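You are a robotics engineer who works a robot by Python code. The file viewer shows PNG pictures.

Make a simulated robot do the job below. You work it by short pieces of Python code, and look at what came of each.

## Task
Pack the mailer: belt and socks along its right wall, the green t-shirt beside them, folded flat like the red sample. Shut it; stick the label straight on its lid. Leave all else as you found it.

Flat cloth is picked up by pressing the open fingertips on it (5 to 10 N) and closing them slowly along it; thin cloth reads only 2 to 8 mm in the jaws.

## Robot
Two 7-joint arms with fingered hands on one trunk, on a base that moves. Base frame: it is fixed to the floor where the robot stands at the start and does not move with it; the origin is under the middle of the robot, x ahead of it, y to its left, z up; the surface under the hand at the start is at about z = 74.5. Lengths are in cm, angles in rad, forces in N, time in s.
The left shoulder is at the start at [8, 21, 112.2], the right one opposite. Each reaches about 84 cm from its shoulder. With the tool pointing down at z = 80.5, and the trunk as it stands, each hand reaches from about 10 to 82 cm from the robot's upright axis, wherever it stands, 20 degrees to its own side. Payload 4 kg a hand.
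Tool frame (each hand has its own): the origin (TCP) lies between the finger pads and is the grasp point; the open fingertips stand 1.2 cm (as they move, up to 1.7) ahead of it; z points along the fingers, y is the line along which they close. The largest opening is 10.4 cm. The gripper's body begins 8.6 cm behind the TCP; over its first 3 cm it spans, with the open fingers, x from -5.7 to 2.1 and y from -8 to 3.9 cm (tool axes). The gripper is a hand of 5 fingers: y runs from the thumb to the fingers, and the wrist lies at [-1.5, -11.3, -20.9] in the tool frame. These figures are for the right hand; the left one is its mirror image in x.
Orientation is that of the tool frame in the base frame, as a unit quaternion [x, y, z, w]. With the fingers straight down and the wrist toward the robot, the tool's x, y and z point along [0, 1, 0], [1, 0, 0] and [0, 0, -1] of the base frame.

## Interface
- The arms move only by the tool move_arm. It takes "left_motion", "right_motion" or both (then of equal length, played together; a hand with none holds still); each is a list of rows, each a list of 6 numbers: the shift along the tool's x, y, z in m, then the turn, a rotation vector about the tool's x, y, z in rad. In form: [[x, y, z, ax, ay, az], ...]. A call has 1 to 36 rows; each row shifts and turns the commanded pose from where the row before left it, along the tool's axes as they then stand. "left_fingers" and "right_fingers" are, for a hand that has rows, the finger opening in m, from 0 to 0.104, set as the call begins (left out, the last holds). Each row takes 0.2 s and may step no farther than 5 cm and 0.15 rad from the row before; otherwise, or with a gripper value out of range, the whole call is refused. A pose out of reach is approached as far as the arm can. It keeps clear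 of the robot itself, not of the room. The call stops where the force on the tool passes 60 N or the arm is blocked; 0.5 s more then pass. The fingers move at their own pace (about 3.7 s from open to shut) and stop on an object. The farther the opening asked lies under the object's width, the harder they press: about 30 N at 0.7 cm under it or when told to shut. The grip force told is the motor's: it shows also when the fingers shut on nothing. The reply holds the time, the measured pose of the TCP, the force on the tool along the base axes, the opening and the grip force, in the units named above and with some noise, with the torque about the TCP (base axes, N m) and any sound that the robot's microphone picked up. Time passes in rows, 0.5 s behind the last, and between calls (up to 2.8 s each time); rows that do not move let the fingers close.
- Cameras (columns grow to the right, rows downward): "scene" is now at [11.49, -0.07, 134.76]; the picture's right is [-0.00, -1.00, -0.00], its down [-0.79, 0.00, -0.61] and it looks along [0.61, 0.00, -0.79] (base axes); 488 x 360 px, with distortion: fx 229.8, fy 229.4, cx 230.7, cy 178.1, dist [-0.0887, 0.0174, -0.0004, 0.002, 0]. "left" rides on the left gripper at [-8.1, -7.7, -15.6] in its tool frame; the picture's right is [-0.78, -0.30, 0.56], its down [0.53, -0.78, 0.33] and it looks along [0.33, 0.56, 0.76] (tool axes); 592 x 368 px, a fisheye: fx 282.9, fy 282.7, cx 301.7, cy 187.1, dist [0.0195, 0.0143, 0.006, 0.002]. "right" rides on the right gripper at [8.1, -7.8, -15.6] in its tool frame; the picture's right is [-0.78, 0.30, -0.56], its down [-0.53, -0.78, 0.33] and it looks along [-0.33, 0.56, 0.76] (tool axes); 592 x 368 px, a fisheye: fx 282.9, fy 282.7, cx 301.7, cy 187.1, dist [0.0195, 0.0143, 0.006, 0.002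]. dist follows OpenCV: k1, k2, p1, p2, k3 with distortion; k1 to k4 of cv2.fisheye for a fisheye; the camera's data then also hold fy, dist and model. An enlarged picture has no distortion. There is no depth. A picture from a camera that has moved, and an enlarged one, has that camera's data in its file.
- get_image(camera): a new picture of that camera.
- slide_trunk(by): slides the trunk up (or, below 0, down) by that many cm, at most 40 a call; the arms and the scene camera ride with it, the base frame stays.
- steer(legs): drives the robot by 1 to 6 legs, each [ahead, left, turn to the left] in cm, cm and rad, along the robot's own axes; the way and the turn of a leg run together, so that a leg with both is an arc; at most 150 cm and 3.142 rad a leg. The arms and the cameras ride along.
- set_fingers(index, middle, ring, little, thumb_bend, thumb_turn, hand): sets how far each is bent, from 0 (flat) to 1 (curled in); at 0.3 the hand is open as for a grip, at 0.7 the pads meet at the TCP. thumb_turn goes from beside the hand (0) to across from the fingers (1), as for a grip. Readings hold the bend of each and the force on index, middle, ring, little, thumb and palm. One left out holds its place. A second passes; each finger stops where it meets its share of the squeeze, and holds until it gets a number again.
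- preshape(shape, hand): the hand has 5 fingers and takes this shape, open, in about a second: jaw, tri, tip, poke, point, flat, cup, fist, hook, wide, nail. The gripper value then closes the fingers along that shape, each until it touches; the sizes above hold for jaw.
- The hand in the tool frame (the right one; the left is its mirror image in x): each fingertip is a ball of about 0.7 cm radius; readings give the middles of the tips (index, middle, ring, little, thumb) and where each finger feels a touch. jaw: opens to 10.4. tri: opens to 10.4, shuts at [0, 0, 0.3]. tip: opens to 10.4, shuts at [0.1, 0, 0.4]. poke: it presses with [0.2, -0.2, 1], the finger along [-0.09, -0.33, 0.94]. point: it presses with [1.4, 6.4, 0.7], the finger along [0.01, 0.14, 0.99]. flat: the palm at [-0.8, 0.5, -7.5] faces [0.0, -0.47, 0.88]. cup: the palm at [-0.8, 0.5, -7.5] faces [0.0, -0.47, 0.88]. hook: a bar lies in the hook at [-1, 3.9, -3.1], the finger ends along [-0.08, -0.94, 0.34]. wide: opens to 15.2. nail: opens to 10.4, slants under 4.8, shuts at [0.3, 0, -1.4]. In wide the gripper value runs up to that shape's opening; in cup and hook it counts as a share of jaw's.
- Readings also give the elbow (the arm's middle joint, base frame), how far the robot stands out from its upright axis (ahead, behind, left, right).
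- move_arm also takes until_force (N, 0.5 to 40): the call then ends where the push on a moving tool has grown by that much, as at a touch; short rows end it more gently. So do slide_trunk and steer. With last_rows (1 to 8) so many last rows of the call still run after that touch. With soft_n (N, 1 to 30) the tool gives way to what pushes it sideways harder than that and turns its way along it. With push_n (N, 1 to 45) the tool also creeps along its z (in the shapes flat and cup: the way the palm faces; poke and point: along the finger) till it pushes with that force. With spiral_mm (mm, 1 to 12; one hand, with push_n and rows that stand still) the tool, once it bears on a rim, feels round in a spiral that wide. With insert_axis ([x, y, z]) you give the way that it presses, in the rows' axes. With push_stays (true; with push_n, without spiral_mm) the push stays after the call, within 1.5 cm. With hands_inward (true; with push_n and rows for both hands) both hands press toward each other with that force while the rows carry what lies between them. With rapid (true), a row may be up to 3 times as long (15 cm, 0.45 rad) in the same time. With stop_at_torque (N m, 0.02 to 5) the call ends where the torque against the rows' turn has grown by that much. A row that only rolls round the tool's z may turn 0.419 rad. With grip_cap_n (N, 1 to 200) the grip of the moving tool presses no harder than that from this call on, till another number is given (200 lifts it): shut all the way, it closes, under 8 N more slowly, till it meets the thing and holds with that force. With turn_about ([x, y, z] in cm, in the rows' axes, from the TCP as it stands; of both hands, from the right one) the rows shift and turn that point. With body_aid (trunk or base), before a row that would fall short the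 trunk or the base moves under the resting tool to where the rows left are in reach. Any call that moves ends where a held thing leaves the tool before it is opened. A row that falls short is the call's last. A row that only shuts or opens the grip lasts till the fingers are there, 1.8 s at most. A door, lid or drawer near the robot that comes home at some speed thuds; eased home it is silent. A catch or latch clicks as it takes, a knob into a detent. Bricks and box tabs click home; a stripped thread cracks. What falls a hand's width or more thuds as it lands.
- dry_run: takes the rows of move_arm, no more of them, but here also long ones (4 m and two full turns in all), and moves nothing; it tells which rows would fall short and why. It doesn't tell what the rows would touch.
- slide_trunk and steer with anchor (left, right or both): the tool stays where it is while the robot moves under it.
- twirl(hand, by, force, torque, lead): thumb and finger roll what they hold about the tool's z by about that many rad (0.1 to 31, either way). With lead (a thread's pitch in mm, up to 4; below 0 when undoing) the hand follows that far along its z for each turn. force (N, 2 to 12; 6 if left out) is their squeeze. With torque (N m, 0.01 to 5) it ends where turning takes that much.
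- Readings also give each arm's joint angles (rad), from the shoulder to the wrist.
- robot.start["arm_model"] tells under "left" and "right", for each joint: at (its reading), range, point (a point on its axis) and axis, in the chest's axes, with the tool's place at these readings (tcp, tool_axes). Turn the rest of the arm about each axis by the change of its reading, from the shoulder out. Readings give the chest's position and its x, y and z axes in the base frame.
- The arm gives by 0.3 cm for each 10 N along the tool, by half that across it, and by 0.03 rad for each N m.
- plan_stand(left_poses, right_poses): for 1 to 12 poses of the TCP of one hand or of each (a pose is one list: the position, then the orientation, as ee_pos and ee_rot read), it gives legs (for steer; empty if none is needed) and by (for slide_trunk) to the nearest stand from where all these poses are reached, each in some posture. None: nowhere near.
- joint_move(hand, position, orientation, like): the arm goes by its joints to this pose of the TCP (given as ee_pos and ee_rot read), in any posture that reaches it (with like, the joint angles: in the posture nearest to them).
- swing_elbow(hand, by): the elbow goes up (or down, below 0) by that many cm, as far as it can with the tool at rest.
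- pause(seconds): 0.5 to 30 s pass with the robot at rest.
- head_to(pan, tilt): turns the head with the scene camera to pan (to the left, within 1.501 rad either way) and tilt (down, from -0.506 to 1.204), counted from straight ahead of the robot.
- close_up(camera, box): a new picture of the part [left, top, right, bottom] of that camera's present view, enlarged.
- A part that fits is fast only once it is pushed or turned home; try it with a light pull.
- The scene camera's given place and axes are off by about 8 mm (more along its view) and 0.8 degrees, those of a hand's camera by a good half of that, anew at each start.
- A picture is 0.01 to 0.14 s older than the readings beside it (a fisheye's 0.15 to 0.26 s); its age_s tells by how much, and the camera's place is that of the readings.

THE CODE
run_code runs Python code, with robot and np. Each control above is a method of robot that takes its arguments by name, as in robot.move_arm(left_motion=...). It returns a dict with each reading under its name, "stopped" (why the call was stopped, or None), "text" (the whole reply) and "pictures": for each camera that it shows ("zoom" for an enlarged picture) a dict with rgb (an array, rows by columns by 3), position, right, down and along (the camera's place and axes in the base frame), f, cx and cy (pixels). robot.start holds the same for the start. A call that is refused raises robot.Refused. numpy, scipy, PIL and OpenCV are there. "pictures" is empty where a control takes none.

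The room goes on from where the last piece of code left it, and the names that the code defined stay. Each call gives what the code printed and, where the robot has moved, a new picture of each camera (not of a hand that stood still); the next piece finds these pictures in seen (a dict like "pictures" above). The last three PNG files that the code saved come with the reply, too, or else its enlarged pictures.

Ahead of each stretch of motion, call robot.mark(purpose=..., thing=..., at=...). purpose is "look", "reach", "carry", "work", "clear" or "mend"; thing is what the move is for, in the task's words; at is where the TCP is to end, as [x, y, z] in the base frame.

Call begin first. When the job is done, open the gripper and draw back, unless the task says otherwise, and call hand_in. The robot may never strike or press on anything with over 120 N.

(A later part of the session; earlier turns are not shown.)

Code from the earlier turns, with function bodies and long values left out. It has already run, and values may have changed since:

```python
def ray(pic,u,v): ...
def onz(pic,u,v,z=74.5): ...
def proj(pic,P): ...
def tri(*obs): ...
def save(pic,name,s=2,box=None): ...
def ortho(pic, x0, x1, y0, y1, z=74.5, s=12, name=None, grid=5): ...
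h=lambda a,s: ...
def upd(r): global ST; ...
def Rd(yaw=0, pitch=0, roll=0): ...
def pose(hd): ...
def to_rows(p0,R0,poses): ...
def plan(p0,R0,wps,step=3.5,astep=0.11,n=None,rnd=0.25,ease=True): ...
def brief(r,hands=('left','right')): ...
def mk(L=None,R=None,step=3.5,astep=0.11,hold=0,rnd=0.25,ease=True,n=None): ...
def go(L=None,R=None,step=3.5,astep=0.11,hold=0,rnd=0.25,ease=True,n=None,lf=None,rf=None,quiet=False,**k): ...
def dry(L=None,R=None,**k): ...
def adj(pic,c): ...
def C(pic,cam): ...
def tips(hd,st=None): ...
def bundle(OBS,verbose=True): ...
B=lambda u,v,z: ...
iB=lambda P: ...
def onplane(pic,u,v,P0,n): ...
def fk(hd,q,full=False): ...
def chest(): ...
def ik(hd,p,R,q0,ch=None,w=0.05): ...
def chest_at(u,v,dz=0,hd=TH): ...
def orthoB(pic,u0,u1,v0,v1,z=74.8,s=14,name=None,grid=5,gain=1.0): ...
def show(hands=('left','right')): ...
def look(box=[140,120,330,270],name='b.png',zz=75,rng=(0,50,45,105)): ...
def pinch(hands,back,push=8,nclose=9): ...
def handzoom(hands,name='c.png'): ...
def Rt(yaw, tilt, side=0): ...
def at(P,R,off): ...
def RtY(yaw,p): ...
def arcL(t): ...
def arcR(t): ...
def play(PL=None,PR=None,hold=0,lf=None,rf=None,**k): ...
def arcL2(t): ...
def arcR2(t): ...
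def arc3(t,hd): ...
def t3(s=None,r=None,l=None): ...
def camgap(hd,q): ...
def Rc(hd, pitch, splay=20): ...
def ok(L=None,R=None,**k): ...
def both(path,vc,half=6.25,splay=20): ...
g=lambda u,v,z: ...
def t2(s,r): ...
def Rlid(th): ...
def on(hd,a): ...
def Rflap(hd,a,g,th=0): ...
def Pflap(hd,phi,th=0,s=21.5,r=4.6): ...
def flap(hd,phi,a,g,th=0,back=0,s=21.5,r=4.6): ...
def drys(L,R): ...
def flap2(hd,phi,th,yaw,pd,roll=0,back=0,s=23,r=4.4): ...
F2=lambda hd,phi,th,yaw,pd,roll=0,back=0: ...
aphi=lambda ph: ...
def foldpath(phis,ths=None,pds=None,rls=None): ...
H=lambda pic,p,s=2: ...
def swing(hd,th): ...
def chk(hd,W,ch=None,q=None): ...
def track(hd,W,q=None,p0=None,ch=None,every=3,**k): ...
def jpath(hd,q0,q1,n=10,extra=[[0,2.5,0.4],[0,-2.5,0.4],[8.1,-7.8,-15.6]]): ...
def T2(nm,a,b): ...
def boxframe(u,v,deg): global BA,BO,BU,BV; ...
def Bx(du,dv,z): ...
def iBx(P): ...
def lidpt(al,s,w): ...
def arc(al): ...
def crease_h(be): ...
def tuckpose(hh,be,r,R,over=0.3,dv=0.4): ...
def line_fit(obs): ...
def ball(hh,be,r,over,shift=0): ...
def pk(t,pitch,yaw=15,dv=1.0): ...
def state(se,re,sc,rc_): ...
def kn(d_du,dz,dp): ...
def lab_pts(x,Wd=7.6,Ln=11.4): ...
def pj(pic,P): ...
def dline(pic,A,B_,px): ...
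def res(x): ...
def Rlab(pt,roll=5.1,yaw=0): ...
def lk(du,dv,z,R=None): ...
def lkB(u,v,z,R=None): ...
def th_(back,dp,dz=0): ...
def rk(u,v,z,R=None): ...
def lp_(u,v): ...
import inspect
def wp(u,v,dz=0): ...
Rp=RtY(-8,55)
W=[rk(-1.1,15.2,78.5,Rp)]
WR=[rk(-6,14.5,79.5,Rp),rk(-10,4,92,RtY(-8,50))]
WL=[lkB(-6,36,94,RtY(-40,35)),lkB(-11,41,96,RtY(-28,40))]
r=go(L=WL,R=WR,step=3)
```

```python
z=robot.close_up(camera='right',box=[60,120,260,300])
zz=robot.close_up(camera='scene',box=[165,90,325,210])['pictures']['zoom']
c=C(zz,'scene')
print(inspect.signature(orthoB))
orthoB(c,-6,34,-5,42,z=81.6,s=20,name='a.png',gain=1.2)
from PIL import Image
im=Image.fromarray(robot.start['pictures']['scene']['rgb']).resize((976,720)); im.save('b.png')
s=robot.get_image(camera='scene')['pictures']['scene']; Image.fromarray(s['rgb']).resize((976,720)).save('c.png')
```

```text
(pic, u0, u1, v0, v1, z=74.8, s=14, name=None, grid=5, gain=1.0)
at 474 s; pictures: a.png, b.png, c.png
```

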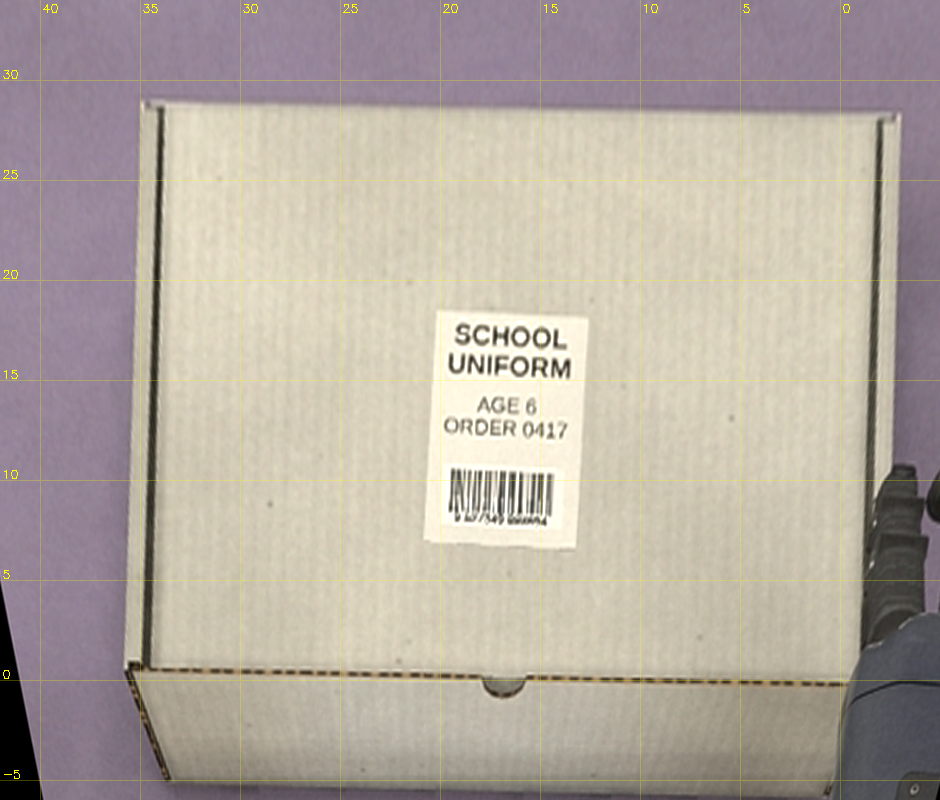

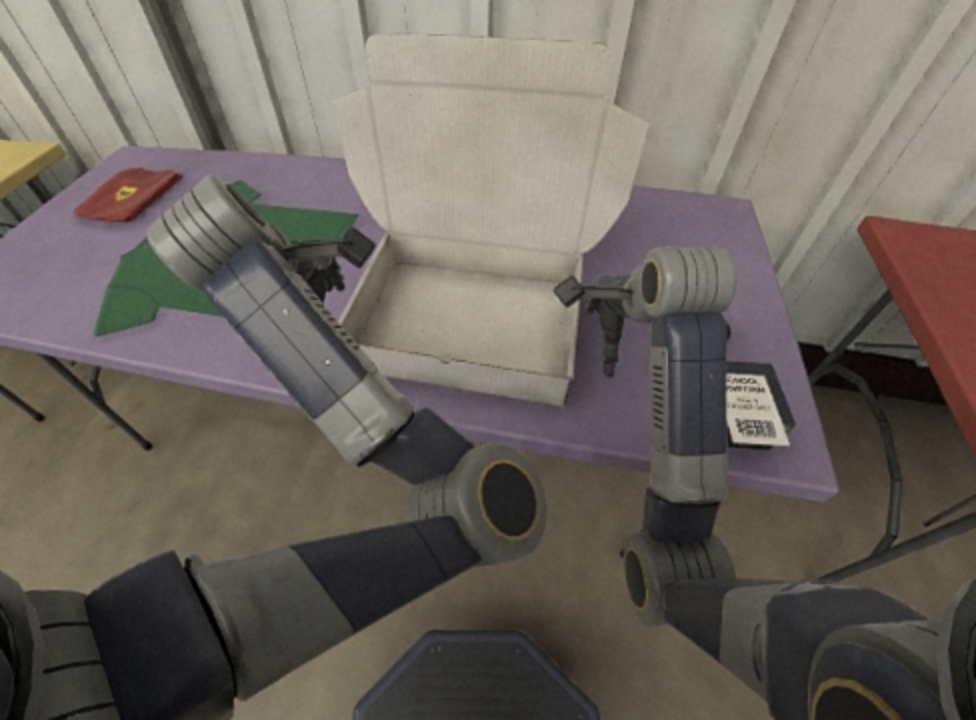

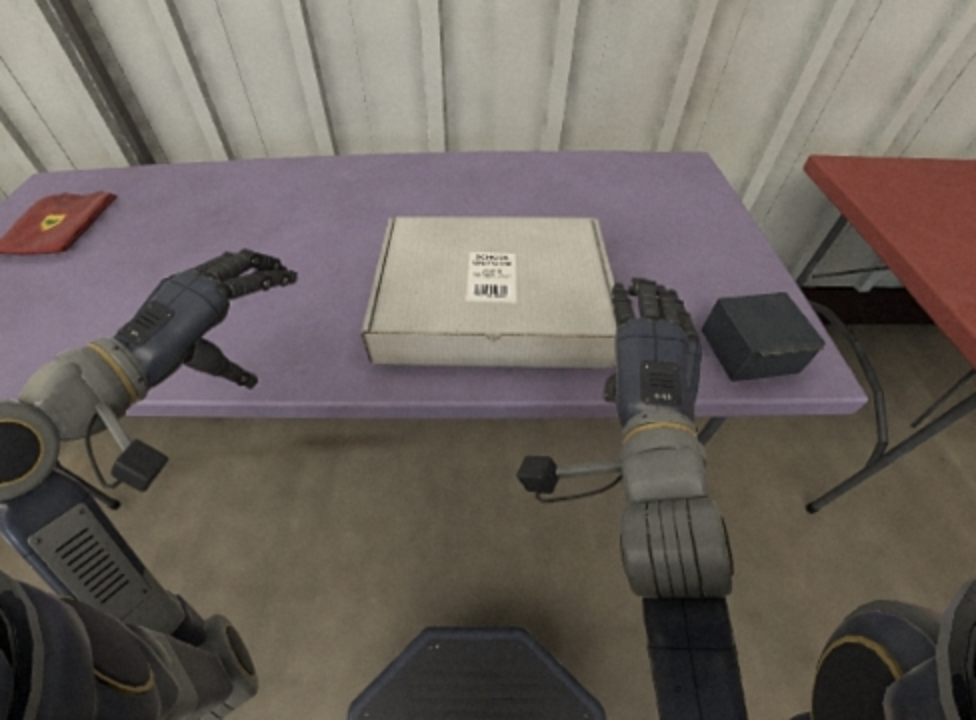

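```python
c0=C(robot.start['pictures']['scene'],'scene'); c1=C(s,'scene')
orthoB(c0,-10,60,-40,130,z=75.5,s=6,name='a.png',grid=10,gain=1.3)
orthoB(c1,-10,60,-40,130,z=75.5,s=6,name='b.png',grid=10,gain=1.3)
```

```text
at 474 s; pictures: a.png, b.png
```

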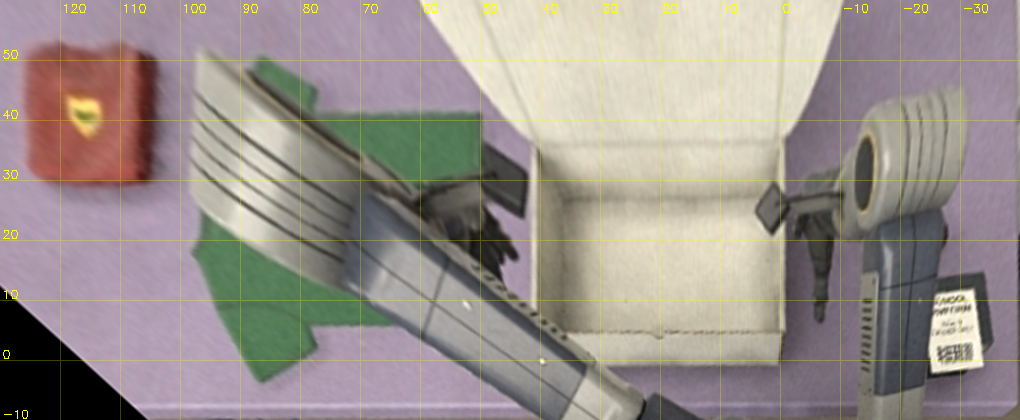

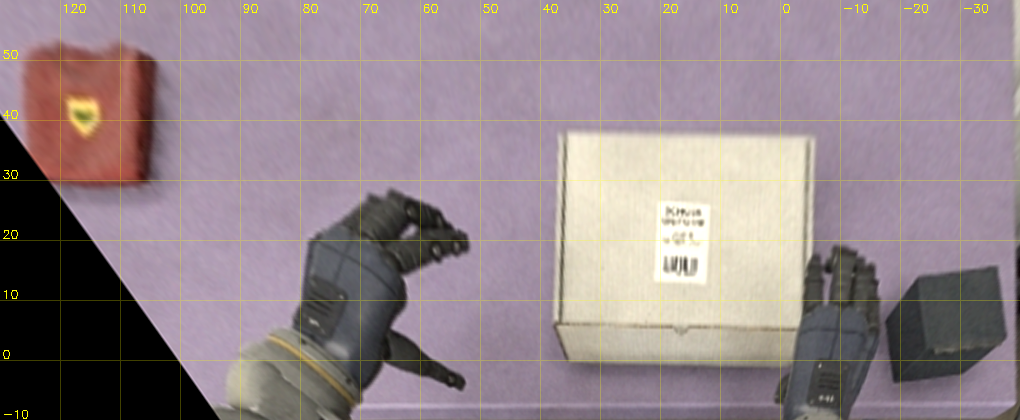

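Request:
hand_in()

```text
Handed in.
```

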